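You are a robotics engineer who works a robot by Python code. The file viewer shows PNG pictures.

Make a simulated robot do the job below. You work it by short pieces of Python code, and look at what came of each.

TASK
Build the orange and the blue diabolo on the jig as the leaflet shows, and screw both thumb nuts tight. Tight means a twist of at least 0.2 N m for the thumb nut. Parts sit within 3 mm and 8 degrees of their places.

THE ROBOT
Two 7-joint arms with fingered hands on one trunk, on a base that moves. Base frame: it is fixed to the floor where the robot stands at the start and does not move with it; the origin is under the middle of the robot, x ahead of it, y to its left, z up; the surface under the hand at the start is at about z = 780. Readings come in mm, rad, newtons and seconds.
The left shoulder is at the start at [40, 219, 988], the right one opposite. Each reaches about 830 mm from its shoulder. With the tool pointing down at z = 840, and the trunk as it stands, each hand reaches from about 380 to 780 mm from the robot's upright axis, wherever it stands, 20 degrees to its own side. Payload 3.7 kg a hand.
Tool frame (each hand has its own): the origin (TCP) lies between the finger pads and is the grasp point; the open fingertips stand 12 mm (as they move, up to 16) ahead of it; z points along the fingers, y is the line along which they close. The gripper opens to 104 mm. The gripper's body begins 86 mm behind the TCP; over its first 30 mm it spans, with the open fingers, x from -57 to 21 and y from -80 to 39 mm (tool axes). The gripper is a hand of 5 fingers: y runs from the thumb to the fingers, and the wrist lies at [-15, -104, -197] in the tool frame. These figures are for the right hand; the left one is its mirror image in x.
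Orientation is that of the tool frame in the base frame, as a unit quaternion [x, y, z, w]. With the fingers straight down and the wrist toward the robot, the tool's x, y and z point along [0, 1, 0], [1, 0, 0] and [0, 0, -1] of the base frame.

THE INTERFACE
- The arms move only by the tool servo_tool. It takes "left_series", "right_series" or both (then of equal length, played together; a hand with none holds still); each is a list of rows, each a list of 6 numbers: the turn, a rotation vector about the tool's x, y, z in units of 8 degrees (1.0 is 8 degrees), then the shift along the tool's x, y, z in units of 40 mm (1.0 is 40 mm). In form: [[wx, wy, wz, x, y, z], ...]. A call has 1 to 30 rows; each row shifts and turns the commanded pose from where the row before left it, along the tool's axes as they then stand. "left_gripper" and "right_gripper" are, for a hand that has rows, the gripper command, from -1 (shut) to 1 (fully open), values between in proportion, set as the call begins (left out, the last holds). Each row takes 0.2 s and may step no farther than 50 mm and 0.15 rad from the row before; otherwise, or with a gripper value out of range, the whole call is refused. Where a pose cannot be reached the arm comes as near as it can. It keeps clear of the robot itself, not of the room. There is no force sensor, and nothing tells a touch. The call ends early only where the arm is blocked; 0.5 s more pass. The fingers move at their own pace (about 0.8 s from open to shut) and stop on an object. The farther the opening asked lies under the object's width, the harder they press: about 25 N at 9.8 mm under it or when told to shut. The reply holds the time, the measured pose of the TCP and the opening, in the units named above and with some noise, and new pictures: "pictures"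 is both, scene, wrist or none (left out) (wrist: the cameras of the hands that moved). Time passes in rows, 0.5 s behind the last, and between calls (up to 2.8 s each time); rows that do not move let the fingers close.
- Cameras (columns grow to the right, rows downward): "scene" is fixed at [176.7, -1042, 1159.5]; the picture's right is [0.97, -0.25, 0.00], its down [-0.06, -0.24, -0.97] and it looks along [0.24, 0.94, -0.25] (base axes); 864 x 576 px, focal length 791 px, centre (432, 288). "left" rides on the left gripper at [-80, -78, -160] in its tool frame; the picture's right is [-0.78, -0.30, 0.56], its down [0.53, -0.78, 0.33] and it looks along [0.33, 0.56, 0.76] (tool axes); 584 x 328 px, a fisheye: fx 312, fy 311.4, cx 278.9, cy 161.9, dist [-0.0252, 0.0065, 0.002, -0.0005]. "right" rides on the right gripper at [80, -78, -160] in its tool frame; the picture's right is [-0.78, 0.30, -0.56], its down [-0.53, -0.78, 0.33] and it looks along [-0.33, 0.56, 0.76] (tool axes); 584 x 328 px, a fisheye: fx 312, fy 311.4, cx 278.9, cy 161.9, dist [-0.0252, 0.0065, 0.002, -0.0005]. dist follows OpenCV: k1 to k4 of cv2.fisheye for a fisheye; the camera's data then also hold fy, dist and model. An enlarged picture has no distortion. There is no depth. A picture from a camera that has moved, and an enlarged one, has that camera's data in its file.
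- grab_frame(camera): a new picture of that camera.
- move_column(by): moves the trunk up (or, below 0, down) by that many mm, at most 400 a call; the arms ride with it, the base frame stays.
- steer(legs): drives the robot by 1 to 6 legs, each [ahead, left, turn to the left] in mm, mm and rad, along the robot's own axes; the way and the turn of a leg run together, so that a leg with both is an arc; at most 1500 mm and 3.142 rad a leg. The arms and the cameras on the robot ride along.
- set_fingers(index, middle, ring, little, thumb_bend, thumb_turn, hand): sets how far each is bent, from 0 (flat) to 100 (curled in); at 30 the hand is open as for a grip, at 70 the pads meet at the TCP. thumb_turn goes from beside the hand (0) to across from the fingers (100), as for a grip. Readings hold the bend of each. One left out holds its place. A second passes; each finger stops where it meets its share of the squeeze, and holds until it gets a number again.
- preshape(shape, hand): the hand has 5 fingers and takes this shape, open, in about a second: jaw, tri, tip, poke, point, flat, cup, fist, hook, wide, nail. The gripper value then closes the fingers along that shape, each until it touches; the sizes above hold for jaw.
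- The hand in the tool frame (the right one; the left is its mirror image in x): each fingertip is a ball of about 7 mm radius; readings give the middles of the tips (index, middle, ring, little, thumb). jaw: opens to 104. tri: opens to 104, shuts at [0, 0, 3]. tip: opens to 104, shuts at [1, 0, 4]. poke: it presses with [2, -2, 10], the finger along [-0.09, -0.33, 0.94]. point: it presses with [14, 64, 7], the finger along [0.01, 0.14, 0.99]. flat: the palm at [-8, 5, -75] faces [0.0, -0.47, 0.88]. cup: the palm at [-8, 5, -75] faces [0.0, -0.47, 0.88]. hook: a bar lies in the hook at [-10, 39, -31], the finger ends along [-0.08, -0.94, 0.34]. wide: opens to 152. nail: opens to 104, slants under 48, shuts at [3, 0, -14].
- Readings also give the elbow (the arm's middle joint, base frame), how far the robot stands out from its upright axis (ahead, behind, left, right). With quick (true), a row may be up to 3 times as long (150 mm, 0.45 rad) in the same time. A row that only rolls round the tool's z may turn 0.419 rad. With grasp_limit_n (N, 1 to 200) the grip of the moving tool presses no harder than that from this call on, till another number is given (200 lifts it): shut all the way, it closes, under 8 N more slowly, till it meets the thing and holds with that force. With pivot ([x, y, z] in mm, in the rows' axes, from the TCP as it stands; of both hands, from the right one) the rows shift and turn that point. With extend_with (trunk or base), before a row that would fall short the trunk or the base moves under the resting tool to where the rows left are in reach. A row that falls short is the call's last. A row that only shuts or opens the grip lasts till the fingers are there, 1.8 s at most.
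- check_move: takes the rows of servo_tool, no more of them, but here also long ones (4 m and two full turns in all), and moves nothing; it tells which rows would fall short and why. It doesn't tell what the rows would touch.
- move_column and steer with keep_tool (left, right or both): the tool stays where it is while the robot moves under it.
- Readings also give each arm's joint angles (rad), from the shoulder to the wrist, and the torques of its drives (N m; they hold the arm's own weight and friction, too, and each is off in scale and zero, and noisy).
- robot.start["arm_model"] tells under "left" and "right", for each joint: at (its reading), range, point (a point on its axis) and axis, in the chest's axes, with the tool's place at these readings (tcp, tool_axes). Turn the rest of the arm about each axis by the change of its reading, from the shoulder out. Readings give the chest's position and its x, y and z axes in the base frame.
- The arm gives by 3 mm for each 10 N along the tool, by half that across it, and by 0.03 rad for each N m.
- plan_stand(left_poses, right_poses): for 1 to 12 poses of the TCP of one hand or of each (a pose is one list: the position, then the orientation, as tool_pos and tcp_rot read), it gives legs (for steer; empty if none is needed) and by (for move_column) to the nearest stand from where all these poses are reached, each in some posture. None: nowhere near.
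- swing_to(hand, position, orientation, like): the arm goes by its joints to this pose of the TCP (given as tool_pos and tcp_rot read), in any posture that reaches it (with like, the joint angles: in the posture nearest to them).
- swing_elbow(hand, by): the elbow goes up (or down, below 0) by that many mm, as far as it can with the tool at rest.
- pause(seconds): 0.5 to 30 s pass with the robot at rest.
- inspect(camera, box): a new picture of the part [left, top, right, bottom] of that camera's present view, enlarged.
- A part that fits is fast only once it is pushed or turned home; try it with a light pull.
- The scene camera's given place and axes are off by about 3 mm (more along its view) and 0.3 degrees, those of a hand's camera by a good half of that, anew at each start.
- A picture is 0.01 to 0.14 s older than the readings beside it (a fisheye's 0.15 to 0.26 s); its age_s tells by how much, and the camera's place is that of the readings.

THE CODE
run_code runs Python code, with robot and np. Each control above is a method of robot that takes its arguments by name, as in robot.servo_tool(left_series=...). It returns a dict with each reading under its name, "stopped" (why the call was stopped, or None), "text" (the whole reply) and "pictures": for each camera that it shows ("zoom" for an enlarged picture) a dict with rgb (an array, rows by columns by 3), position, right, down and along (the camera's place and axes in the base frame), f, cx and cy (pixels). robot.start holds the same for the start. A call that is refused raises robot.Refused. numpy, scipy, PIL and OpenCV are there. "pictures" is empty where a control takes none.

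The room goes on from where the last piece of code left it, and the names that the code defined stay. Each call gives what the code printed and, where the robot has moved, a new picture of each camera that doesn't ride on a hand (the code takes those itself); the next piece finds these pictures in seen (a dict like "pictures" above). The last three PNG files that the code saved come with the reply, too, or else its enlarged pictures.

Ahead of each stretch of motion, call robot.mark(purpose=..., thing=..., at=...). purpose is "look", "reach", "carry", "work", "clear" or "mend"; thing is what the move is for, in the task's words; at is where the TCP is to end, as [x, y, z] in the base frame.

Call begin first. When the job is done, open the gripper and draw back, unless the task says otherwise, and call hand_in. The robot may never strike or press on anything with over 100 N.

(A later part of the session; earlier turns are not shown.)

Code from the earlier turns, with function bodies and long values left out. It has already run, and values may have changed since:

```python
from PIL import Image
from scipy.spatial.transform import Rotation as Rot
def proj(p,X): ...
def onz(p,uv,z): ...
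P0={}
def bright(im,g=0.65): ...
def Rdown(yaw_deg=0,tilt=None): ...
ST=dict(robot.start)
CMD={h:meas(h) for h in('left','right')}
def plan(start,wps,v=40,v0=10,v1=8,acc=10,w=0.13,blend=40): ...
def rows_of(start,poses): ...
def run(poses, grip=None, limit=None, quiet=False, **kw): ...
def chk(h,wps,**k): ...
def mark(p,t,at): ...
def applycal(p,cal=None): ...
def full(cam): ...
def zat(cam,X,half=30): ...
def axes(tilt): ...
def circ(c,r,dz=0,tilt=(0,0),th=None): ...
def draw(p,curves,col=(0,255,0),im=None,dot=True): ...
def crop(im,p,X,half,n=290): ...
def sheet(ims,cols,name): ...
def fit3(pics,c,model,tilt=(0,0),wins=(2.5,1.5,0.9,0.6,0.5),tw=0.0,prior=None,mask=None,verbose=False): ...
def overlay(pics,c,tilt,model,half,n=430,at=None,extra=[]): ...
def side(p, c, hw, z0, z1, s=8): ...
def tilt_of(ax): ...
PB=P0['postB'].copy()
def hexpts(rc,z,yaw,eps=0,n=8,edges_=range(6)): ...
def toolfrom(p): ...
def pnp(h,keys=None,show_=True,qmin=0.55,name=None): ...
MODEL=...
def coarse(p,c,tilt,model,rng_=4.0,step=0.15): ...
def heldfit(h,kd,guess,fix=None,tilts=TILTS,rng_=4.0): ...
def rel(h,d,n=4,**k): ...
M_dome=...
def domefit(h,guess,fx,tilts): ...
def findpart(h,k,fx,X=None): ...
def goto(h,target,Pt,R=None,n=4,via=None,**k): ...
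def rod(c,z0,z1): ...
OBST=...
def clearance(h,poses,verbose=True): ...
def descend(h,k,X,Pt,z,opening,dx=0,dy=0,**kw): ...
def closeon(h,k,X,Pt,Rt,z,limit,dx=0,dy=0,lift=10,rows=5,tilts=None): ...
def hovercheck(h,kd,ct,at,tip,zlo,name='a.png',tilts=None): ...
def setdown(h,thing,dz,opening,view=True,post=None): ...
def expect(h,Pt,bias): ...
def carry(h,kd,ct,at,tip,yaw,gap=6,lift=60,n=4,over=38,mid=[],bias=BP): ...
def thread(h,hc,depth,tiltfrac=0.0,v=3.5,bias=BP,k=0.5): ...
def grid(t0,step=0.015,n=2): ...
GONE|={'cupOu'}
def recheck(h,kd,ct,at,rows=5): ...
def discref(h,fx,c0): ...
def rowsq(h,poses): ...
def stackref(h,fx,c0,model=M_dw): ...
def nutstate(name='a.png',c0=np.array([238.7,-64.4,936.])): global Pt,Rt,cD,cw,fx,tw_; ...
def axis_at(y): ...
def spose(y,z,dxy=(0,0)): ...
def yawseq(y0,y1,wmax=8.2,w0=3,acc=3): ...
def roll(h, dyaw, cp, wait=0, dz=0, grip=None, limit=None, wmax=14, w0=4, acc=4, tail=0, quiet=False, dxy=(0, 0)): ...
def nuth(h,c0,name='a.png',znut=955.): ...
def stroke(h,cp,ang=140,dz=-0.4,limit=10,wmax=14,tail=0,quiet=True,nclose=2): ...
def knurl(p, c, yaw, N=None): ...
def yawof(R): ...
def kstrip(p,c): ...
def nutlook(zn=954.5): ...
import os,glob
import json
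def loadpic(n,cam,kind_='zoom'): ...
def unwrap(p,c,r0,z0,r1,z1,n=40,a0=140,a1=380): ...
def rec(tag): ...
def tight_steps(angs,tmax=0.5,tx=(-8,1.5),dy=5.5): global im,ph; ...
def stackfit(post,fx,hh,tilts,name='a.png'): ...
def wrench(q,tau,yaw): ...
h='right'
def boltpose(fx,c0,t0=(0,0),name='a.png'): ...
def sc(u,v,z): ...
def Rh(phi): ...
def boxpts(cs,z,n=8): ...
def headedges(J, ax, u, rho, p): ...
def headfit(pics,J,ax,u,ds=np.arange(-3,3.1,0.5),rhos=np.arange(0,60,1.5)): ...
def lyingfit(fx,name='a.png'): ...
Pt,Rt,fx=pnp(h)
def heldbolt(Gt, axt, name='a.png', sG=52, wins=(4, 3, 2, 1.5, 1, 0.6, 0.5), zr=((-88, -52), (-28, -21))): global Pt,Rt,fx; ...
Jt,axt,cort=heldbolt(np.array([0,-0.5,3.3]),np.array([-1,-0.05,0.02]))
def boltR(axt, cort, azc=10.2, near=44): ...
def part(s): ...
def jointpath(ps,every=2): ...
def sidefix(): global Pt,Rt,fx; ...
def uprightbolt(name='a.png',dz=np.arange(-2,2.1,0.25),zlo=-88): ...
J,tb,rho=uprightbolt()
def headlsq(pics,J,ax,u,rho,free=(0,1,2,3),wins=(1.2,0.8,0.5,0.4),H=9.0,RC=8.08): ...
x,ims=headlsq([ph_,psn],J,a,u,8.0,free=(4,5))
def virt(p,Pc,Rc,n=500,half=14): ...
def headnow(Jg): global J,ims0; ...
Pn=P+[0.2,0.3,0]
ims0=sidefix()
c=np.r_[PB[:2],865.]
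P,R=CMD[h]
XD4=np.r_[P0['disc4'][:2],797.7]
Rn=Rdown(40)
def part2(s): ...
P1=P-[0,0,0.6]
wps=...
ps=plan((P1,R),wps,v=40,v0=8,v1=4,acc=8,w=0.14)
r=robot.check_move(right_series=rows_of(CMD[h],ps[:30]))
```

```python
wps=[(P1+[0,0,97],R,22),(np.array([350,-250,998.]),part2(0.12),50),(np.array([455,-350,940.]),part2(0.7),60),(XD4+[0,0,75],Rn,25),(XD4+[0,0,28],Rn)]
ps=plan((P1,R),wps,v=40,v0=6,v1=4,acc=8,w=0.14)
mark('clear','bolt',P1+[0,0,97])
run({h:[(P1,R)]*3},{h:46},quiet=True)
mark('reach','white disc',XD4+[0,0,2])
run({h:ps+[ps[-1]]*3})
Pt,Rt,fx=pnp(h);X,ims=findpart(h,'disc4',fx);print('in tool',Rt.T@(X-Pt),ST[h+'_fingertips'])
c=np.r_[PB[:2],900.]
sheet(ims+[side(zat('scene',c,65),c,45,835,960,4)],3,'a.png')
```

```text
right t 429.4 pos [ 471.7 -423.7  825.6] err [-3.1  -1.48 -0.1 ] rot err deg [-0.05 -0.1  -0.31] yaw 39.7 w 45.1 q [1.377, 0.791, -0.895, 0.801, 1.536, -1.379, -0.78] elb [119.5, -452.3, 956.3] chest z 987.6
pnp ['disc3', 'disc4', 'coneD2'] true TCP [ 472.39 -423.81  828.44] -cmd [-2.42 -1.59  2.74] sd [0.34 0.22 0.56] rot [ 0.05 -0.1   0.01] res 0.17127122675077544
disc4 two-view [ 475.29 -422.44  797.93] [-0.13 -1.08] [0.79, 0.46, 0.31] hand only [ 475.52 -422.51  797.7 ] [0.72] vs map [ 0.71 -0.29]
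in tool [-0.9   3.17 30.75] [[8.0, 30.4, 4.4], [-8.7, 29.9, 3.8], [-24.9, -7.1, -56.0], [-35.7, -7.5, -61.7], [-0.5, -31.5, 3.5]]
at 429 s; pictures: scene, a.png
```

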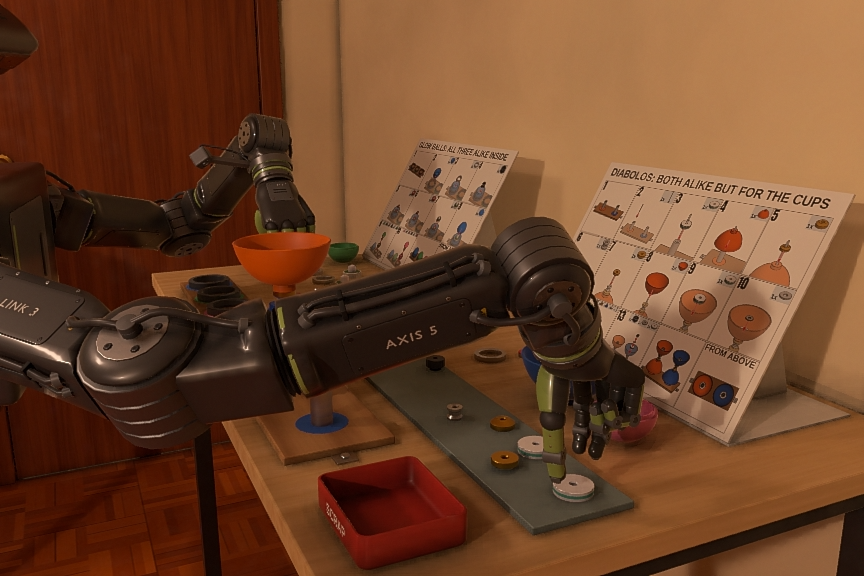

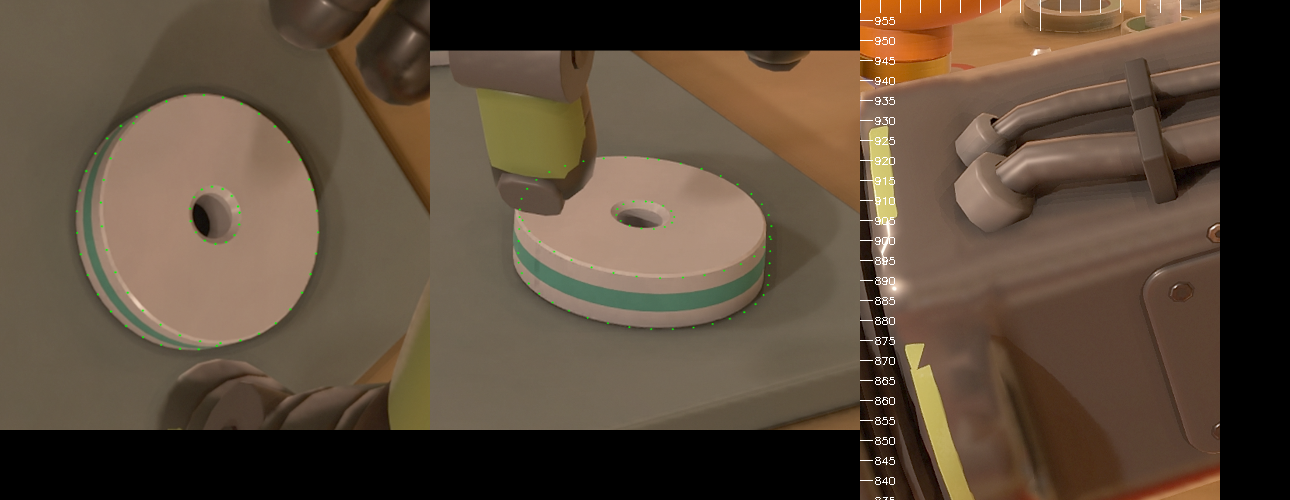

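```python
Pe=expect(h,Pt,[0.3,0.2,1.6])
X,Pt,Rt=descend(h,'disc4',X,Pe,799.9,None,dx=0,dy=1.2)
```

```text
right t 431.9 pos [ 475.5 -424.1  800.4] err [-1.72 -2.88  2.56] rot err deg [-0.1  -0.21 -0.31] yaw 39.7 w 46.8 q [1.326, 0.78, -0.885, 0.784, 1.538, -1.335, -0.812] elb [119.3, -449.9, 944.1] chest z 987.6
pnp ['disc3', 'disc4', 'coneD2'] true TCP [ 475.39 -423.83  802.  ] -cmd [-1.83 -2.61  4.16] sd [0.32 0.17 0.5 ] rot [ 0.07 -0.14  0.18] res 0.1531002509666024
disc4 two-view [ 475.41 -422.33  797.85] [-0.12 -0.98] [0.84, 0.34, 0.27] hand only [ 475.6  -422.38  797.7 ] [0.69] vs map [ 0.8  -0.16]
in tool [1.   1.07 4.3 ] [[9.1, 31.0, 3.5], [-8.7, 29.9, 3.8], [-24.9, -7.1, -56.0], [-35.7, -7.5, -61.7], [-0.5, -31.5, 3.5]]
at 432 s; pictures: scene, b.png
```

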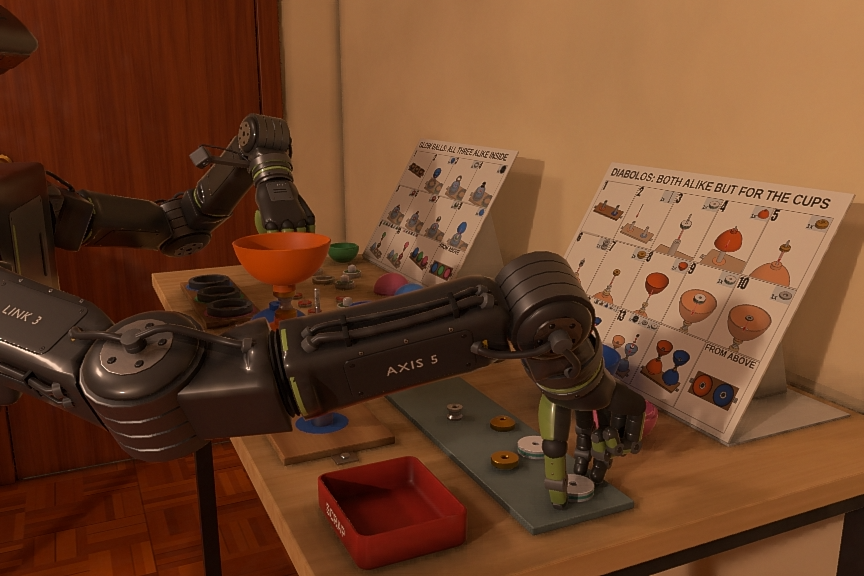

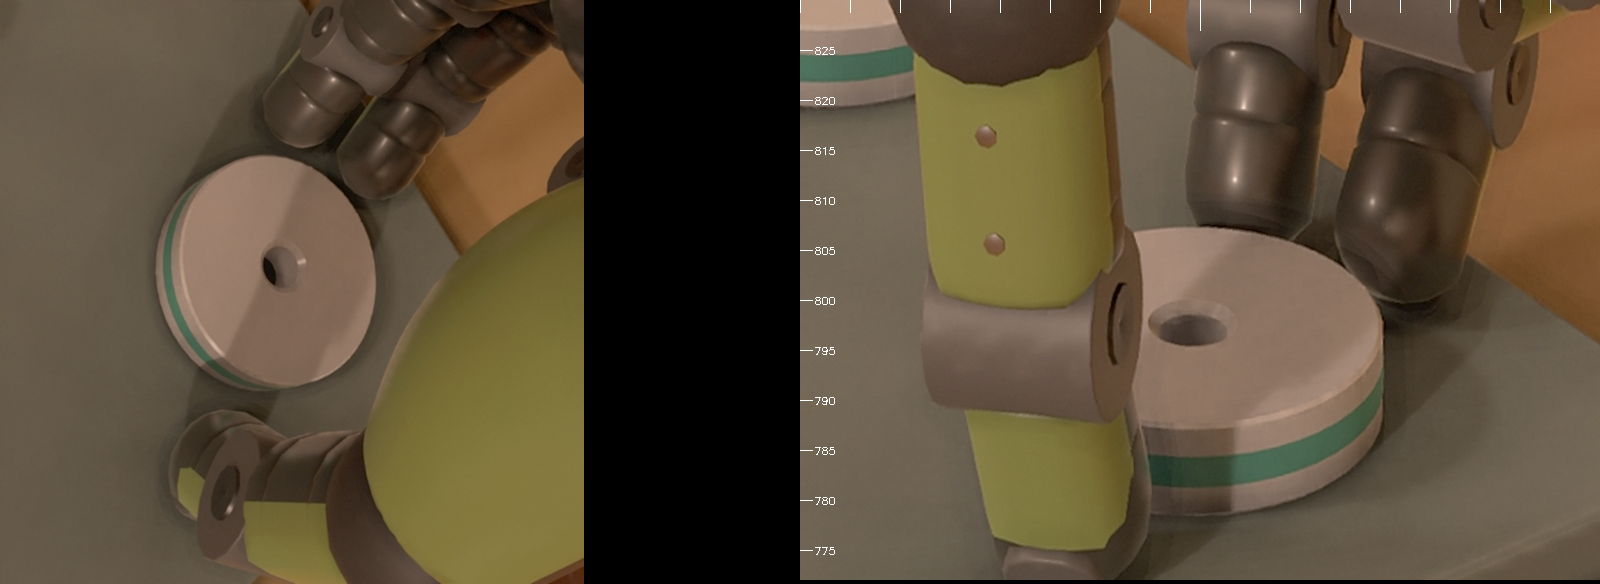

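```python
TIPB=np.r_[PB[:2],948.]
mark('carry','white disc',np.r_[PB[:2],886])
ct,at=closeon(h,'disc4',X,Pt,Rt,802.6,8,dx=0.5,dy=0.0,lift=12,rows=4,tilts=grid((0,0),0.04,2))
```

```text
right t 433.2 pos [ 475.4 -422.9  800.4] err [-1.71 -3.51  1.96] rot err deg [-0.21  0.1  -0.31] yaw 39.7 w 30.2 q [1.33, 0.777, -0.887, 0.784, 1.534, -1.337, -0.806] elb [116.4, -452.0, 943.5] chest z 987.6
[[8.8, 20.9, 4.1], [-8.6, 19.1, 4.2], [-25.4, -6.9, -56.8], [-36.2, -8.4, -62.4], [0.3, -27.1, 3.6]]
right t 434.7 pos [ 475.5 -420.8  812.1] err [-1.61 -1.41  1.66] rot err deg [-0.15 -0.06 -0.16] yaw 39.8 w 28.1 q [1.349, 0.778, -0.883, 0.792, 1.529, -1.354, -0.792] elb [120.2, -455.0, 945.3] chest z 987.6
[[8.8, 20.9, 4.1], [-7.1, 19.0, 3.9], [-25.7, -4.9, -65.0], [-37.6, -5.9, -70.6], [-0.1, -25.7, 2.9]]
pnp ['disc3', 'coneD2'] true TCP [ 475.39 -421.04  814.18] -cmd [-1.72 -1.65  3.74] sd [0.58 0.43 1.12] rot [ 0.12 -0.08  0.09] res 0.0953384120564067
disc4 [ 472.96 -422.1   809.38] [-0.45  0.57] [0.59, 0.34, 0.3] in tool [ 0.78 -2.55  4.79] axis in tool [-0.29  0.82]
at 435 s; pictures: scene, a.png
```

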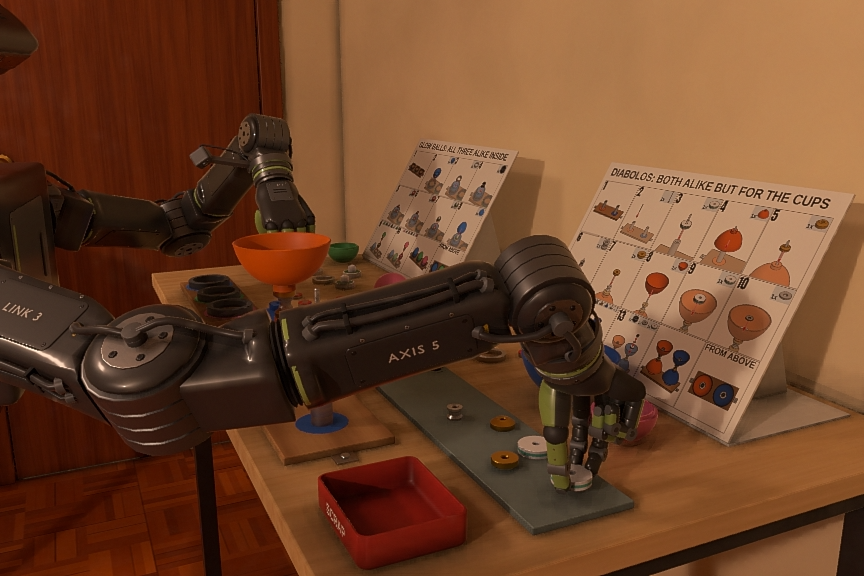

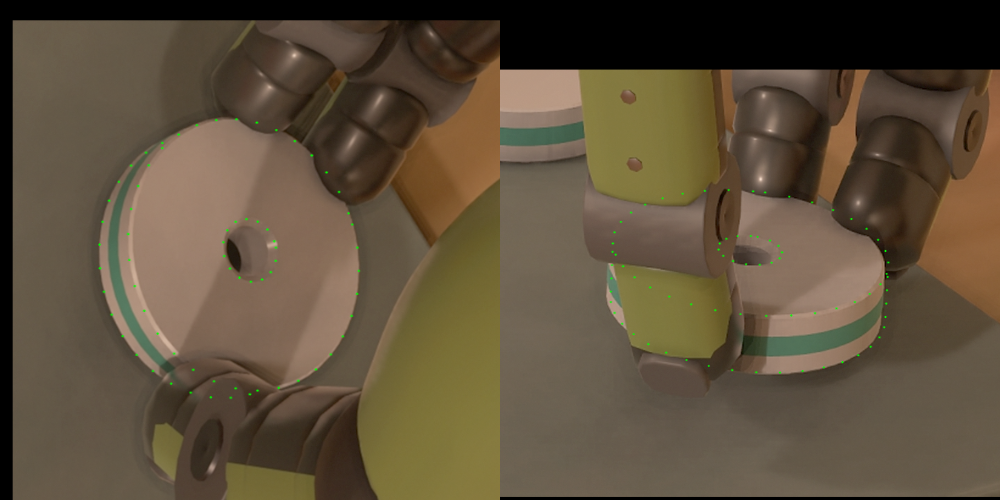

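```python
def rangefit(p,kd,g_t):
    Pc,Rc=toolfrom(p);c,t,q=fit3([p],Pc+Rc@g_t,MODEL[kd],tilt=tilt_of(-Rc[:,2]),prior=[.02,.02,.02,1,1],wins=(1.5,1,.7,.5,.4,.4))
    return Rc.T@(c-Pc),np.degrees(Rc.T@axes(t)[:,2])[:2],q
for k in range(2): print('now',rangefit(zat(h,Pt+Rt@ct,30+k),'disc',ct))
fs=sorted(glob.glob('pics/*_zoom.png'),key=lambda f:int(os.path.basename(f).split('_')[0]))
# earlier hand pictures of a held disc
out=[]
for f in fs:
    n=int(os.path.basename(f).split('_')[0])
    if n>1130: break
    d=json.load(open(f[:-3]+'json'))
    if abs(d['position'][1]+1042)<20 or not 1400<d['f']<2300 or Image.open(f).size!=(584,584): continue
    p=loadpic(n,'right');Pc,Rc=toolfrom(p);uv=proj(p,Pc+Rc@np.array([0,-2.3,4.]))
    if np.abs(uv-292).max()<25:
        g,tl,q=rangefit(p,'disc',np.array([0,-2.3,4.]))
        if q[0]>0.45: print(n,Pc.round(),g,tl,q)
```

```text
now (array([ 1.46, -2.99,  3.08]), array([-1.95,  2.54]), [0.74])
now (array([ 1.55, -3.11,  2.84]), array([-1.98,  2.66]), [0.69])
Traceback (most recent call last):
  File "code205", line 14, in <module>
    p=loadpic(n,'right');Pc,Rc=toolfrom(p);uv=proj(p,Pc+Rc@np.array([0,-2.3,4.]))
  File "code168", line 4, in loadpic
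    d=json.load(open(f'pics/{n}_{kind_}.json'));d=d.get('camera',d) if 'position' not in d else d
                ~~~~^^^^^^^^^^^^^^^^^^^^^^^^^^
FileNotFoundError: [Errno 2] No such file or directory: 'pics/32_zoom.json'
at 435 s; pictures: 1721_zoom.png, 1722_zoom.png
```

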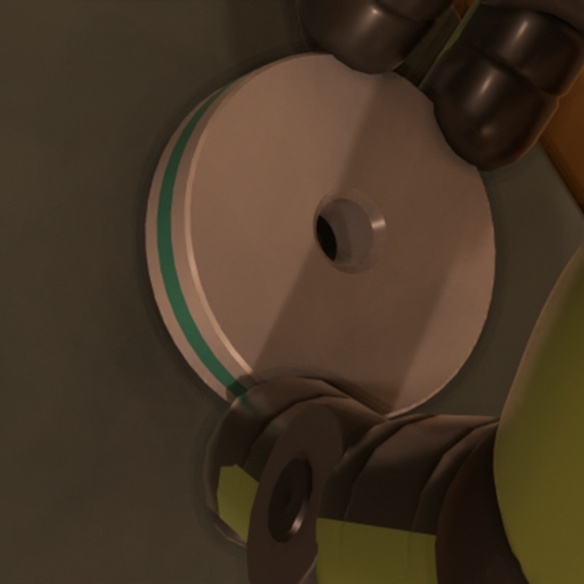

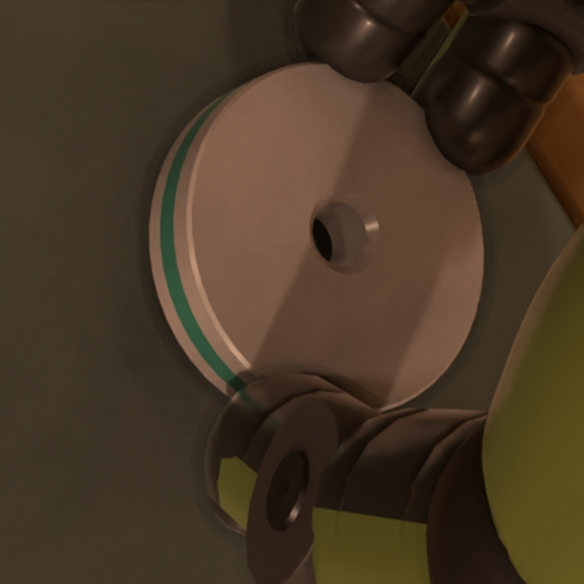

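```python
def loadpic(n,cam,kind_='zoom'):
    b=f'pics/{n:03d}_{kind_}';d=json.load(open(b+'.json'))
    p={k:(np.array(v,float) if isinstance(v,list) else v) for k,v in d.items()};p['rgb']=np.array(Image.open(b+'.png').convert('RGB'))
    p['cam']=cam;p['raw']={k:np.array(p[k],float) for k in('position','right','down','along')};return applycal(p)
for f in fs:
    n=int(os.path.basename(f).split('_')[0])
    if n>1130: break
    d=json.load(open(f[:-3]+'json'))
    if abs(d['position'][1]+1042)<20 or not 1400<d['f']<2300 or Image.open(f).size!=(584,584): continue
    p=loadpic(n,'right');Pc,Rc=toolfrom(p);uv=proj(p,Pc+Rc@np.array([0,-2.3,4.]))
    if np.abs(uv-292).max()<55:
        g,tl,q=rangefit(p,'disc',np.array([0,-2.3,4.]))
        if q[0]>0.45: print(n,Pc.round(),g,tl,q)
sheet([np.zeros((8,8,3),np.uint8)],1,'a.png')
```

```text
301 [ 408. -136.  803.] [-0.1  -1.9   4.53] [-1.1   1.31] [0.57]
382 [ 403. -138.  810.] [-1.   -2.8   3.01] [1.46 1.25] [0.67]
834 [ 455. -195.  801.] [ 0.95 -2.05  3.07] [ 0.28 -0.05] [0.78]
841 [ 455. -195.  801.] [ 0.95 -2.    3.14] [ 0.26 -0.13] [0.79]
856 [ 454. -193.  811.] [ 0.55 -3.26  3.55] [4.18 0.55] [0.64]
868 [ 454. -193.  811.] [ 0.54 -3.26  3.61] [4.14 0.38] [0.63]
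888 [241. -64. 988.] [ 0.73 -2.94  3.09] [2.53 3.2 ] [0.6]
904 [241. -64. 988.] [ 0.7  -2.82  3.26] [2.67 3.37] [0.63]
921 [240. -62. 964.] [ 0.68 -2.98  3.25] [2.64 3.32] [0.6]
937 [241. -65. 955.] [ 0.53 -2.75  3.81] [2.81 2.56] [0.6]
at 435 s; pictures: a.png
```

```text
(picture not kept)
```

```python
carry(h,'disc',ct,at,TIPB,45,gap=6,lift=70,n=3,over=40)
hc=hovercheck(h,'disc',ct,at,TIPB,862,tilts=grid((0,0),0.025,1))
```

```text
clearance [(('base', 'boltB'), 101), (('base', 'bin'), 114), (('base', 'table'), 115), (('fore', 'bin'), 118)] elbow [  80. -492.  984.] q [ 1.47  0.97 -0.81  2.01  1.64 -1.57  0.26]
right t 438.8 pos [ 266.  -207.   965.9] err [-0.44 -1.41  0.27] rot err deg [ 0.02  0.25 -0.28] yaw 44.7 w 29.9 q [1.524, 0.984, -0.866, 2.005, 1.665, -1.546, 0.262] elb [75.9, -495.5, 989.4] chest z 987.2
pnp ['coneD2', 'spool2', 'nut1', 'postB'] true TCP [ 265.91 -206.07  967.42] -cmd [-0.54 -0.47  1.8 ] sd [0.3  0.29 0.55] rot [-0.02  0.11  0.09] res 0.08742348022971669
bolt tip [ 264.96 -206.08  948.  ] [0.02 0.07] [0.35, 0.64]
disc [ 262.98 -207.3   964.6 ] tilt [1.36 1.91] [0.56, 0.48, 0.05] in tool [ 1.19 -2.98  2.79] OFFSET [-2.28 -1.    7.6 ]
at 439 s; pictures: scene, a.png
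```

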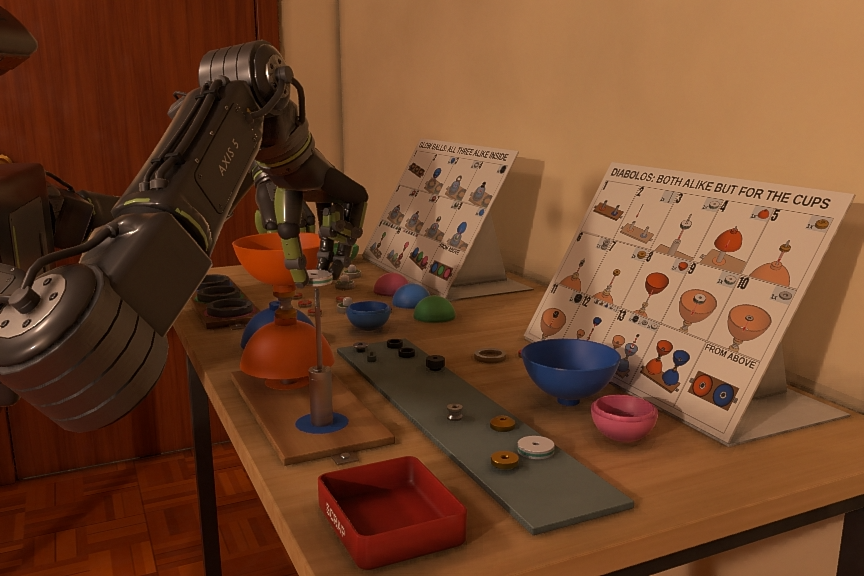

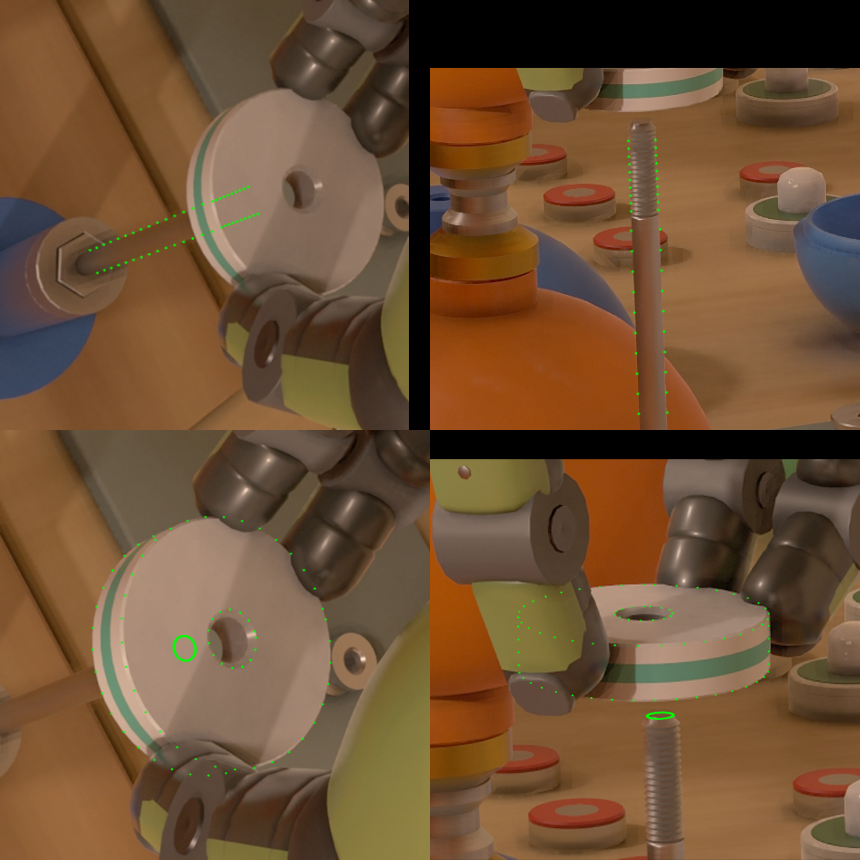

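```python
thread(h,hc,14,tiltfrac=0.8,k=0.3)
def oncheck(h,kd,hc,zlo=862,name='a.png'):
    ct_=hc['Rt'].T@(hc['c']-hc['Pt']);at_=hc['Rt'].T@axes(hc['t'])[:,2]
    Pt,Rt,fx=pnp(h);c,t,q,pa,pb=heldfit(h,kd,Pt+Rt@ct_,fx,tilts=[tuple(tilt_of(Rt@at_))])
    print(kd,c,np.degrees(t),q,'in tool',Rt.T@(c-Pt),'was',ct_)
    sheet(overlay([pa,pb],c,t,MODEL[kd],MODEL[kd][0]['r']+16,n=500),2,name);return Pt
Pt=oncheck(h,'disc',hc)
```

```text
right t 441.0 pos [ 268.6 -203.7  943.2] err [ 0.5   1.08 -0.88] rot err deg [ 0.01 -0.   -0.3 ] yaw 44.7 w 29.6 q [1.473, 1.007, -0.881, 2.068, 1.6, -1.496, 0.267] elb [69.5, -499.0, 982.2] chest z 987.2
pnp ['coneD2', 'spool2', 'nut1', 'postB'] true TCP [ 267.07 -204.02  946.55] -cmd [-1.03  0.76  2.47] sd [0.27 0.27 0.52] rot [-0.03  0.07  0.04] res 0.08049008708835004
disc [ 264.29 -205.31  943.24] [-0.23 -1.03] [0.61, 0.48, 0.2] in tool [ 1.17 -2.95  3.21] was [ 1.19 -2.98  2.79]
at 441 s; pictures: scene, a.png
```

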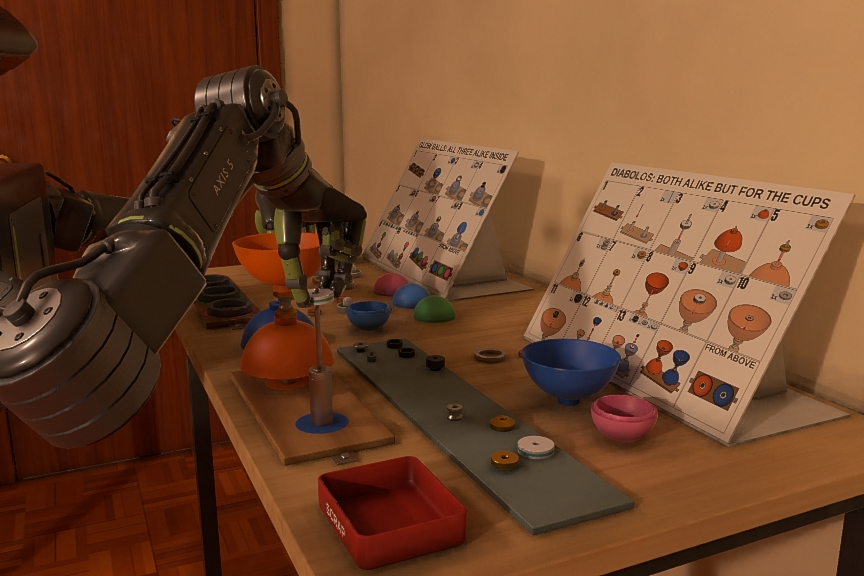

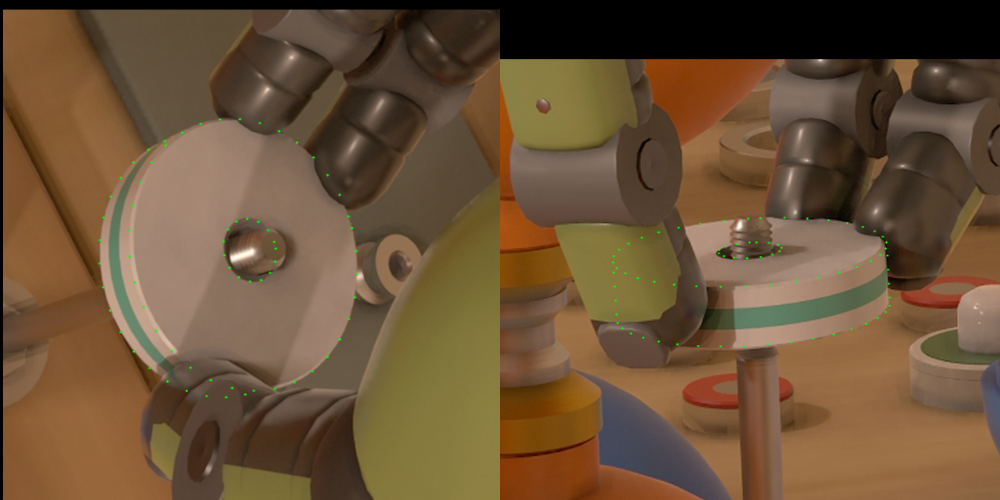

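```python
setdown(h,'white disc',Pt[2]-886,45)
P,R=CMD[h];Rn=Rdown(40)
wps=[(np.r_[P[:2],985],R,18),(np.array([380,-275,1000.]),Rn,50),(np.array([485,-320,1000.]),Rn)]
ps=plan(CMD[h],wps,v=42,v0=8,v1=6,acc=9);print(len(ps),chk(h,wps)[:30])
run({h:ps})
c=np.r_[PB[:2],900.]
sheet([side(zat('scene',c,65),c,45,835,960,5)],1,'a.png')
hl='left';Pt,Rt,fx=pnp(hl);print(M_dome)
cd_,td_,q=domefit(hl,np.array([241.6,136.4,842.8]),fx,[(0,0)]);print(cd_,np.degrees(td_),q,'in tool',Rt.T@(cd_-Pt))
os.replace('a.png','b.png');sheet([side(zat('scene',c,65),c,45,835,960,5)],1,'a.png')
```

```text
right t 443.8 pos [ 268.4 -204.1  884. ] err [0.3  0.68 0.47] rot err deg [ 0.01 -0.   -0.3 ] yaw 44.7 w 44.1 q [1.318, 1.072, -0.918, 2.152, 1.496, -1.36, 0.255] elb [50.5, -508.4, 959.0] chest z 987.2
13 every row is in reach
right fi
right t 446.9 pos [ 483.4 -324.4  999.3] err [-1.6 -4.4 -0.7] rot err deg [ 0.    0.   -0.41] yaw 39.6 w 44.1 q [1.749, 0.559, -0.941, 0.702, 1.442, -1.592, -0.532] elb [158.2, -393.5, 1050.9] chest z 988.9
pnp ['disc3', 'spool2', 'cupBd'] true TCP [243.15 135.83 885.64] -cmd [ 1.55 -0.57  0.84] sd [0.59 0.38 1.21] rot [0.1  0.06 0.09] res 0.11528790935170719
[{'t': 'c', 'r': 60, 'z': -62, 'arc': (-1.3, 1.3), 'n': 90}, {'t': 'c', 'r': 14, 'z': 0, 'cam': 'hand', 'n': 50}, {'t': 'c', 'r': 4.5, 'z': 0, 'cam': 'hand', 'n': 30}, {'t': 'c', 'r': 14, 'z': -9, 'arc': 'near', 'n': 20}, {'t': 's', 'r': 14, 'z0': -8, 'z1': -1, 'n': 6, 'cam': 'scene'}]
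[241.57 136.53 842.66] [-0.1   0.15] [0.68, 0.21, 0.13, 0.72, 0.21, 0.41] in tool [-1.51 -0.82 42.98]
at 447 s; pictures: scene, b.png, a.png
```

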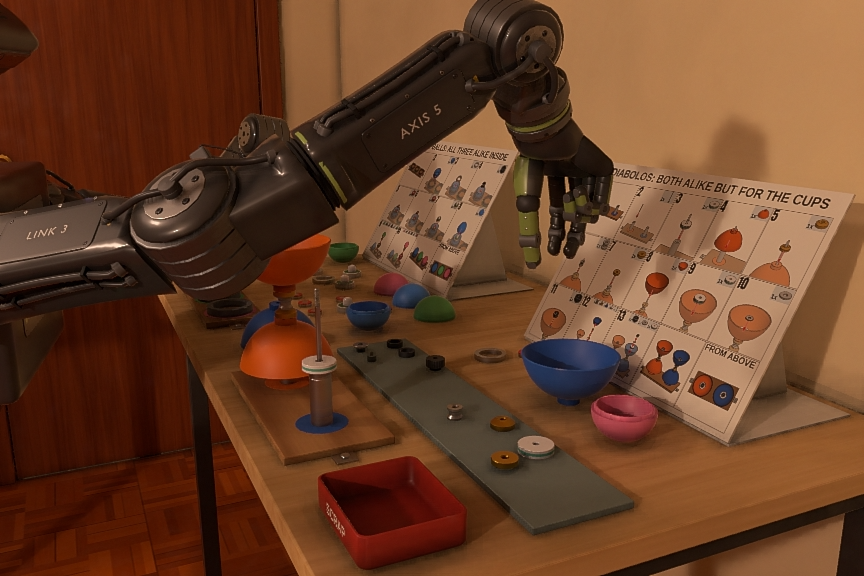

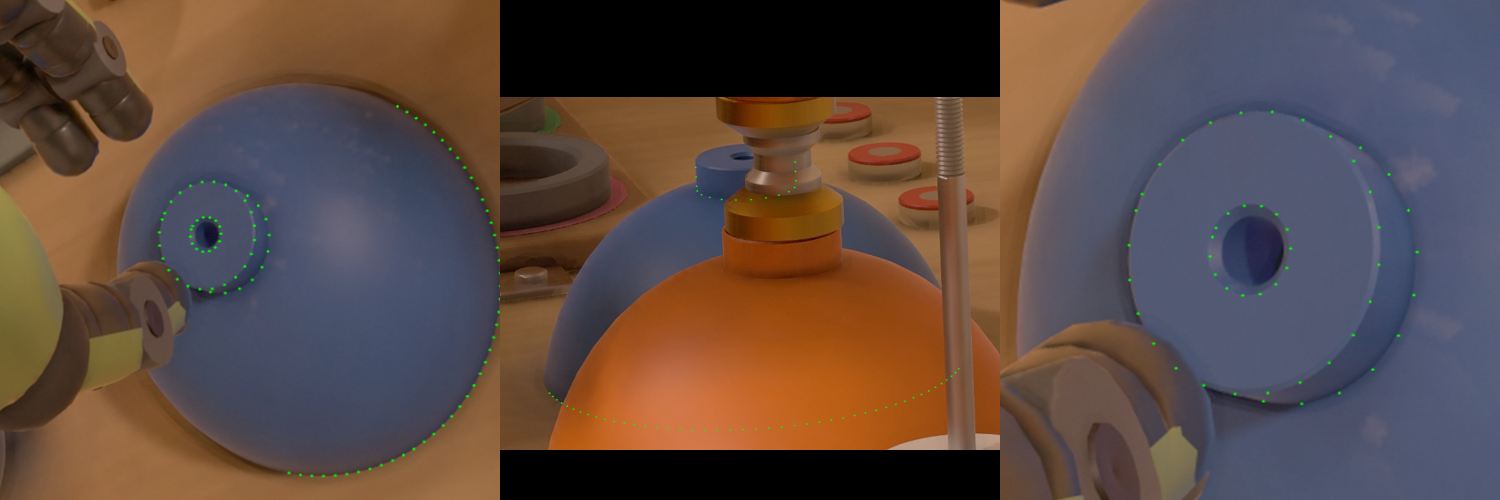

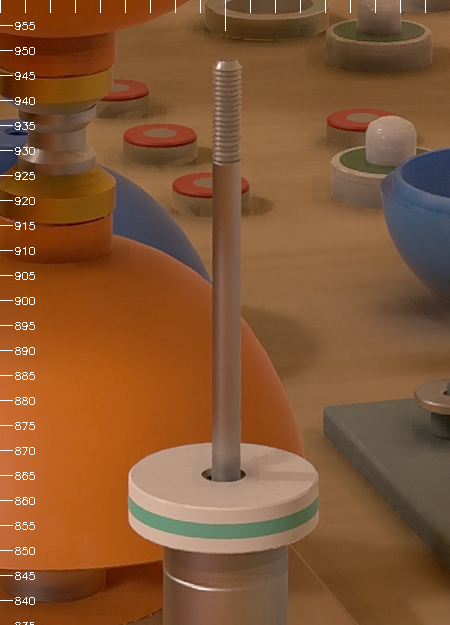

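```python
h='left';P,R=CMD[h]
for yw in (-50,-65,-80,-100):
    Rn=Rdown(yw);wps=[(np.array([242,136,843.]),R,1),(np.array([242,125,1060.]),R,60),(np.r_[PB[:2]+[0,20],1062],Rn,40),(np.r_[PB[:2],975],Rn,5),(np.r_[PB[:2],885],Rn)]
    ps=plan(CMD[h],wps,v=50,v0=50,v1=50);r=robot.check_move(left_series=rows_of(CMD[h],ps[:30]));print(yw,len(ps),r['text'][:260].split('left fingertips')[0]);clearance(h,ps[3:])
    W=np.r_[PB[:2],885]+np.array([[15,-80,-116],[-21,-60,-100],[0,-68,-90],[0,-50,-60],[57,-60,-116]])@Rn.T
    print('   heel points to the orange rim',[round(np.linalg.norm(OBST['bowlO']-w,axis=1).min()) for w in W])
```

```text
-50 15 every row is in reach

clearance [(('base', 'bowlO'), 6), (('fore', 'bowlO'), 28), (('base', 'boltB'), 31), (('base', 'boltO'), 70)] elbow [ 203.  167. 1005.] q [ 1.6  -0.04 -1.3   1.57  1.17 -1.35  0.74]
   heel points to the orange rim [29, 54, 31, 50, 27]
-65 15 every row is in reach

clearance [(('base', 'bowlO'), 4), (('fore', 'bowlO'), 21), (('base', 'boltB'), 31), (('fore', 'boltO'), 66)] elbow [204. 171. 987.] q [ 1.54 -0.03 -1.23  1.52  1.28 -1.31  0.39]
   heel points to the orange rim [27, 39, 20, 43, 34]
-80 15 every row is in reach

clearance [(('base', 'bowlO'), 7), (('fore', 'bowlO'), 15), (('base', 'boltB'), 31), (('cam', 'bowlO'), 58)] elbow [203. 166. 973.] q [ 1.49 -0.05 -1.17  1.42  1.41 -1.32  0.03]
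   heel points to the orange rim [27, 29, 16, 40, 50]
-100 15 every row is in reach

clearance [(('fore', 'bowlO'), 7), (('base', 'bowlO'), 16), (('base', 'boltB'), 31), (('cam', 'bowlO'), 46)] elbow [200. 145. 966.] q [ 1.46 -0.12 -1.09  1.24  1.57 -1.41 -0.44]
   heel points to the orange rim [36, 23, 24, 45, 76]
at 447 s; pictures: scene
```

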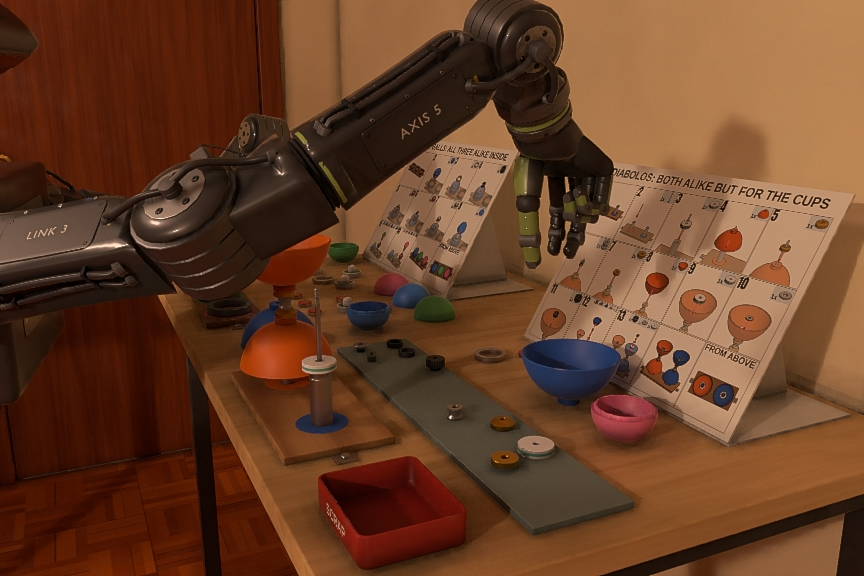

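```python
h='left';Pt,Rt,fx=pnp(h,show_=False);R=CMD[h][1];XD=np.array([241.57,136.5,842.75])
mark('reach','blue cup',XD)
G=np.r_[XD[:2],843.5]+1.0*R[:,1]+0.3*R[:,0];Pe=expect(h,Pt,[1.2,-0.5,0.8])
goto(h,G,Pe,via=18,grip=38,v=10,v0=4,v1=3,acc=3,n=3)
Pt,Rt,fx=pnp(h);cd_,td_,q=domefit(h,XD,fx,[(0,0)]);print(cd_,np.degrees(td_),q,'in tool',Rt.T@(cd_-Pt),ST[h+'_fingertips'])
sheet([side(zat('scene',XD,40),XD,40,815,875,9)],1,'b.png')
```

```text
left t 449.1 pos [240.5 136.4 844.7] err [-0.07  0.23  1.72] rot err deg [ 0.24 -0.09 -0.02] yaw -80.0 w 35.4 q [1.044, 0.897, -0.702, 2.037, 1.707, -1.501, -0.372] elb [71.8, 440.7, 899.6] chest z 988.9
pnp ['disc3', 'coneD2', 'spool2', 'cupBd'] true TCP [239.94 136.08 845.44] -cmd [-0.63 -0.08  2.46] sd [0.67 0.47 1.1 ] rot [ 0.23 -0.11 -0.04] res 0.17327237643317517
[241.59 136.47 842.7 ] [ 0.16 -0.  ] [0.73, 0.17, 0.04, 0.74, 0.15, 0.41] in tool [ 1.67 -0.08  2.75] [[-8.9, 25.1, 3.6], [8.2, 26.4, 3.9], [24.8, -7.0, -55.3], [36.3, -7.9, -62.1], [-0.6, -27.9, 2.3]]
at 449 s; pictures: scene, a.png, b.png
```

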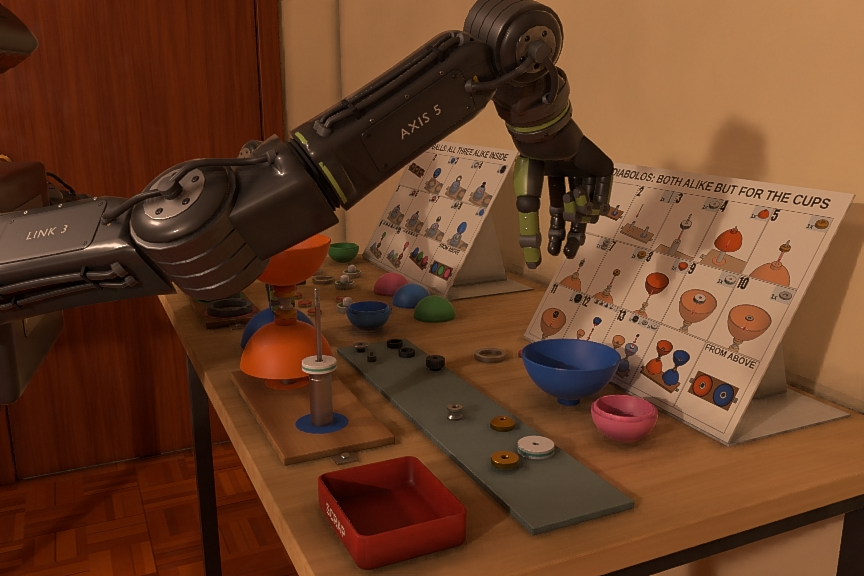

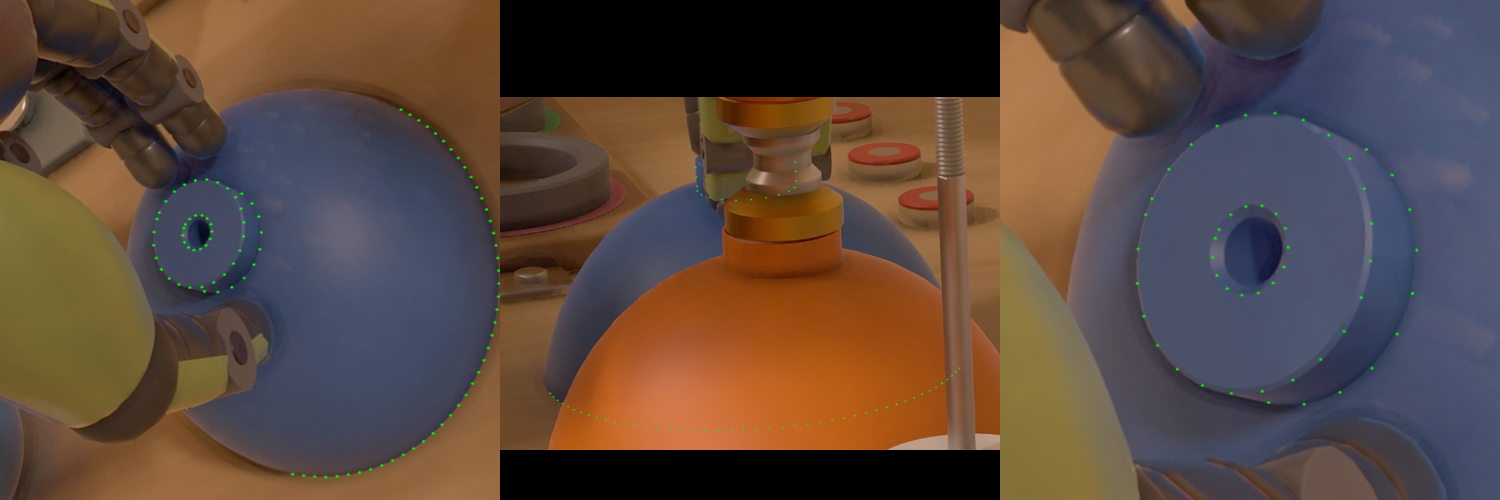

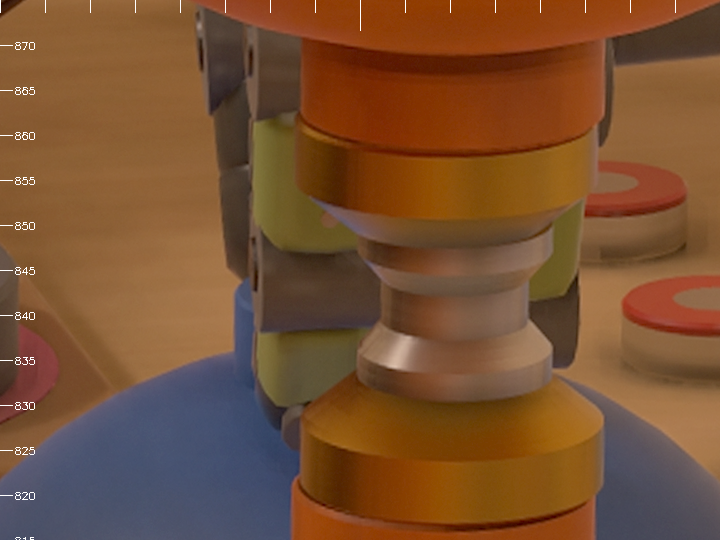

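```python
def domerange(h,g_t,tl=(0,0)):
    Pc,Rc=toolfrom(full(h));g=Pc+Rc@g_t;pa=zat(h,g-[0,0,25],72);pc=zat(h,g,28)
    c,t,q=fit3([pa,pc],g,M_dome,tilt=tl,prior=[.02,.02,.02,1,1],wins=(2,1.5,1,.7,.5,.4,.4));print('hand only: in tool',Rc.T@(c-Pc),'axis in tool',np.degrees(Rc.T@axes(t)[:,2])[:2],q)
    return Rc.T@(c-Pc),Rc.T@axes(t)[:,2],overlay([pa],c,t,M_dome,72,at=c-[0,0,28],n=500)+overlay([pc],c,t,M_dome,25,n=500)
g,a_,ims=domerange(h,Rt.T@(cd_-Pt))
```

```text
hand only: in tool [ 1.64 -0.13  2.65] axis in tool [ 0.27 -0.22] [0.7, 0.38]
at 449 s; pictures: 1795_zoom.png, 1796_zoom.png
```

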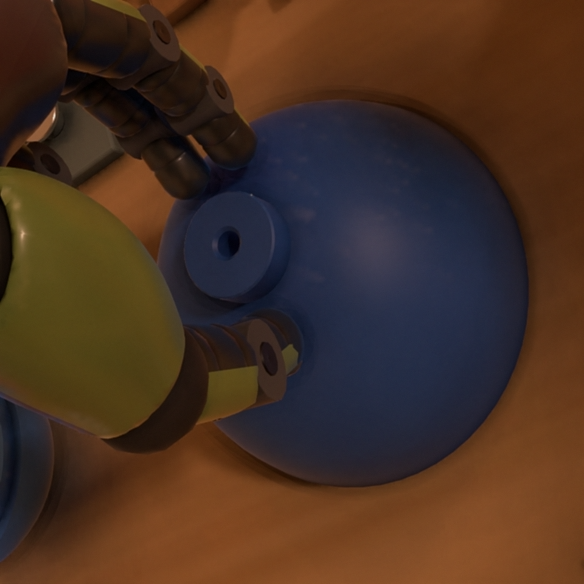

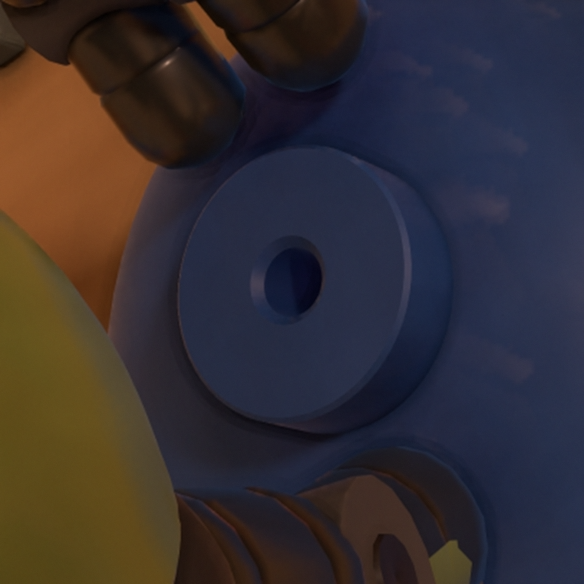

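```python
P,R=CMD[h];Pn=P+R@[1.5,0.6,1.9]
run({h:[(Pn,R)]*2},quiet=True)
run({h:[(Pn,R)]*3},{h:0},12);print(ST[h+'_fingertips'])
mark('carry','blue cup',np.r_[PB[:2],898])
rel(h,[0,0,12],n=3,v=6,v0=4,v1=6,acc=3);GONE.add('cupBd');OBST.pop('cupBd');print(ST[h+'_fingertips'])
ct,at,ims=domerange(h,np.array([0,-1.5,0.8]));sheet(ims,2,'a.png')
```

```text
left t 451.2 pos [241.9 135.7 844.8] err [-0.26 -0.14  3.72] rot err deg [-0.08 -0.35 -0.02] yaw -80.0 w 17.3 q [1.044, 0.892, -0.702, 2.026, 1.705, -1.499, -0.379] elb [75.6, 438.4, 897.8] chest z 988.9
[[-8.4, 14.6, 3.1], [7.8, 11.3, 4.9], [24.8, -7.0, -55.3], [36.3, -7.9, -62.1], [0.3, -25.8, 4.0]]
left t 452.7 pos [241.9 136.  851.7] err [-0.26  0.16 -1.38] rot err deg [ 0.24 -0.09  0.1 ] yaw -79.9 w 15.3 q [1.066, 0.887, -0.698, 2.023, 1.717, -1.52, -0.365] elb [78.7, 435.7, 901.4] chest z 988.9
[[-8.5, 12.6, 3.8], [9.0, 10.5, 3.7], [25.7, -5.2, -64.5], [36.1, -5.9, -70.2], [0.3, -23.3, 3.7]]
hand only: in tool [ 0.36 -1.42 -0.89] axis in tool [1.14 0.09] [0.11, 0.1]
at 453 s; pictures: scene, a.png
```

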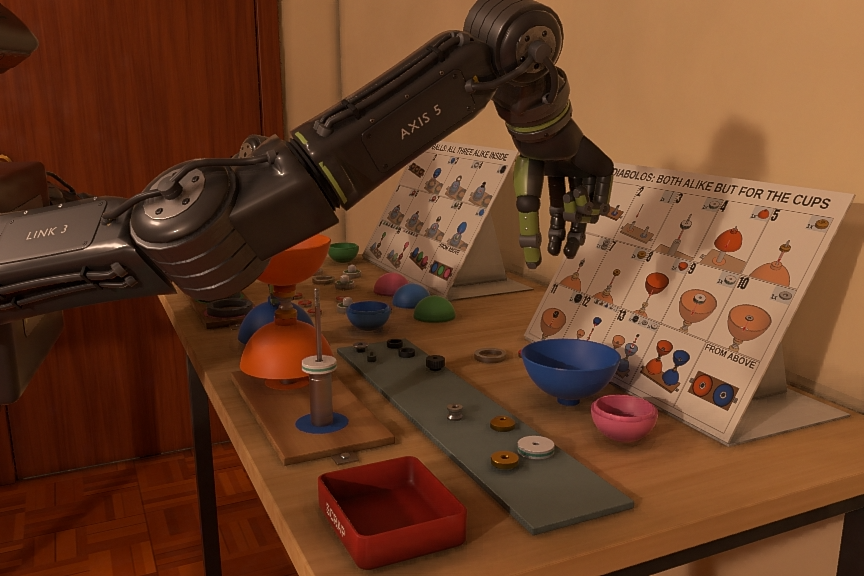

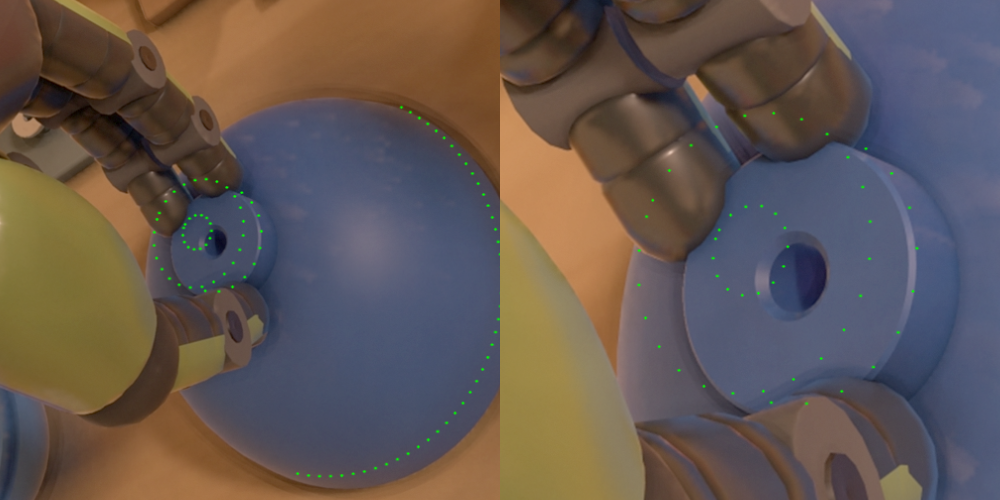

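```python
def domehand(h,g_t,rng_=5,tl=(0,0)):
    Pc,Rc=toolfrom(full(h));g=Pc+Rc@g_t;pc=zat(h,g,28);mN=[m for m in M_dome if m.get('r')<20]
    u,s=coarse(pc,g,tl,mN,rng_,0.1);g=onz(pc,u,g[2]);pa=zat(h,g-[0,0,25],72);best=None
    for t0 in grid(tl,0.04,2):
        c,t,q=fit3([pa,pc],g,M_dome,tilt=t0,prior=[.02,.02,.02,1,1],wins=(1.5,1,.6,.4))
        if best is None or sum(q)>sum(best[2]): best=(c,t,q)
    c,t,q=best;print('hand only: in tool',Rc.T@(c-Pc),'axis in tool',np.degrees(Rc.T@axes(t)[:,2])[:2],q)
    return Rc.T@(c-Pc),Rc.T@axes(t)[:,2],overlay([pa],c,t,M_dome,72,at=c-[0,0,28],n=500)+overlay([pc],c,t,M_dome,25,n=500)
ct,at,ims=domehand(h,np.array([0,-5,3.]))
Pt,Rt,fx=pnp(h);c=Pt+Rt@ct;pb=zat('scene',c-[0,0,35],52)
sheet(ims+overlay([pb],c,tilt_of(Rt@at),M_dome,72,at=c-[0,0,28],n=500),3,'a.png');print(c)
```

```text
hand only: in tool [-1.71 -4.71  2.39] axis in tool [1.85 1.12] [0.72, 0.28]
pnp ['disc3', 'coneD2', 'spool2'] true TCP [242.61 134.94 853.26] -cmd [ 0.45 -0.9   0.18] sd [1.2  1.28 1.19] rot [ 0.19 -0.13  0.21] res 0.10227910299369114
[240.11 139.29 850.88]
at 453 s; pictures: a.png
```

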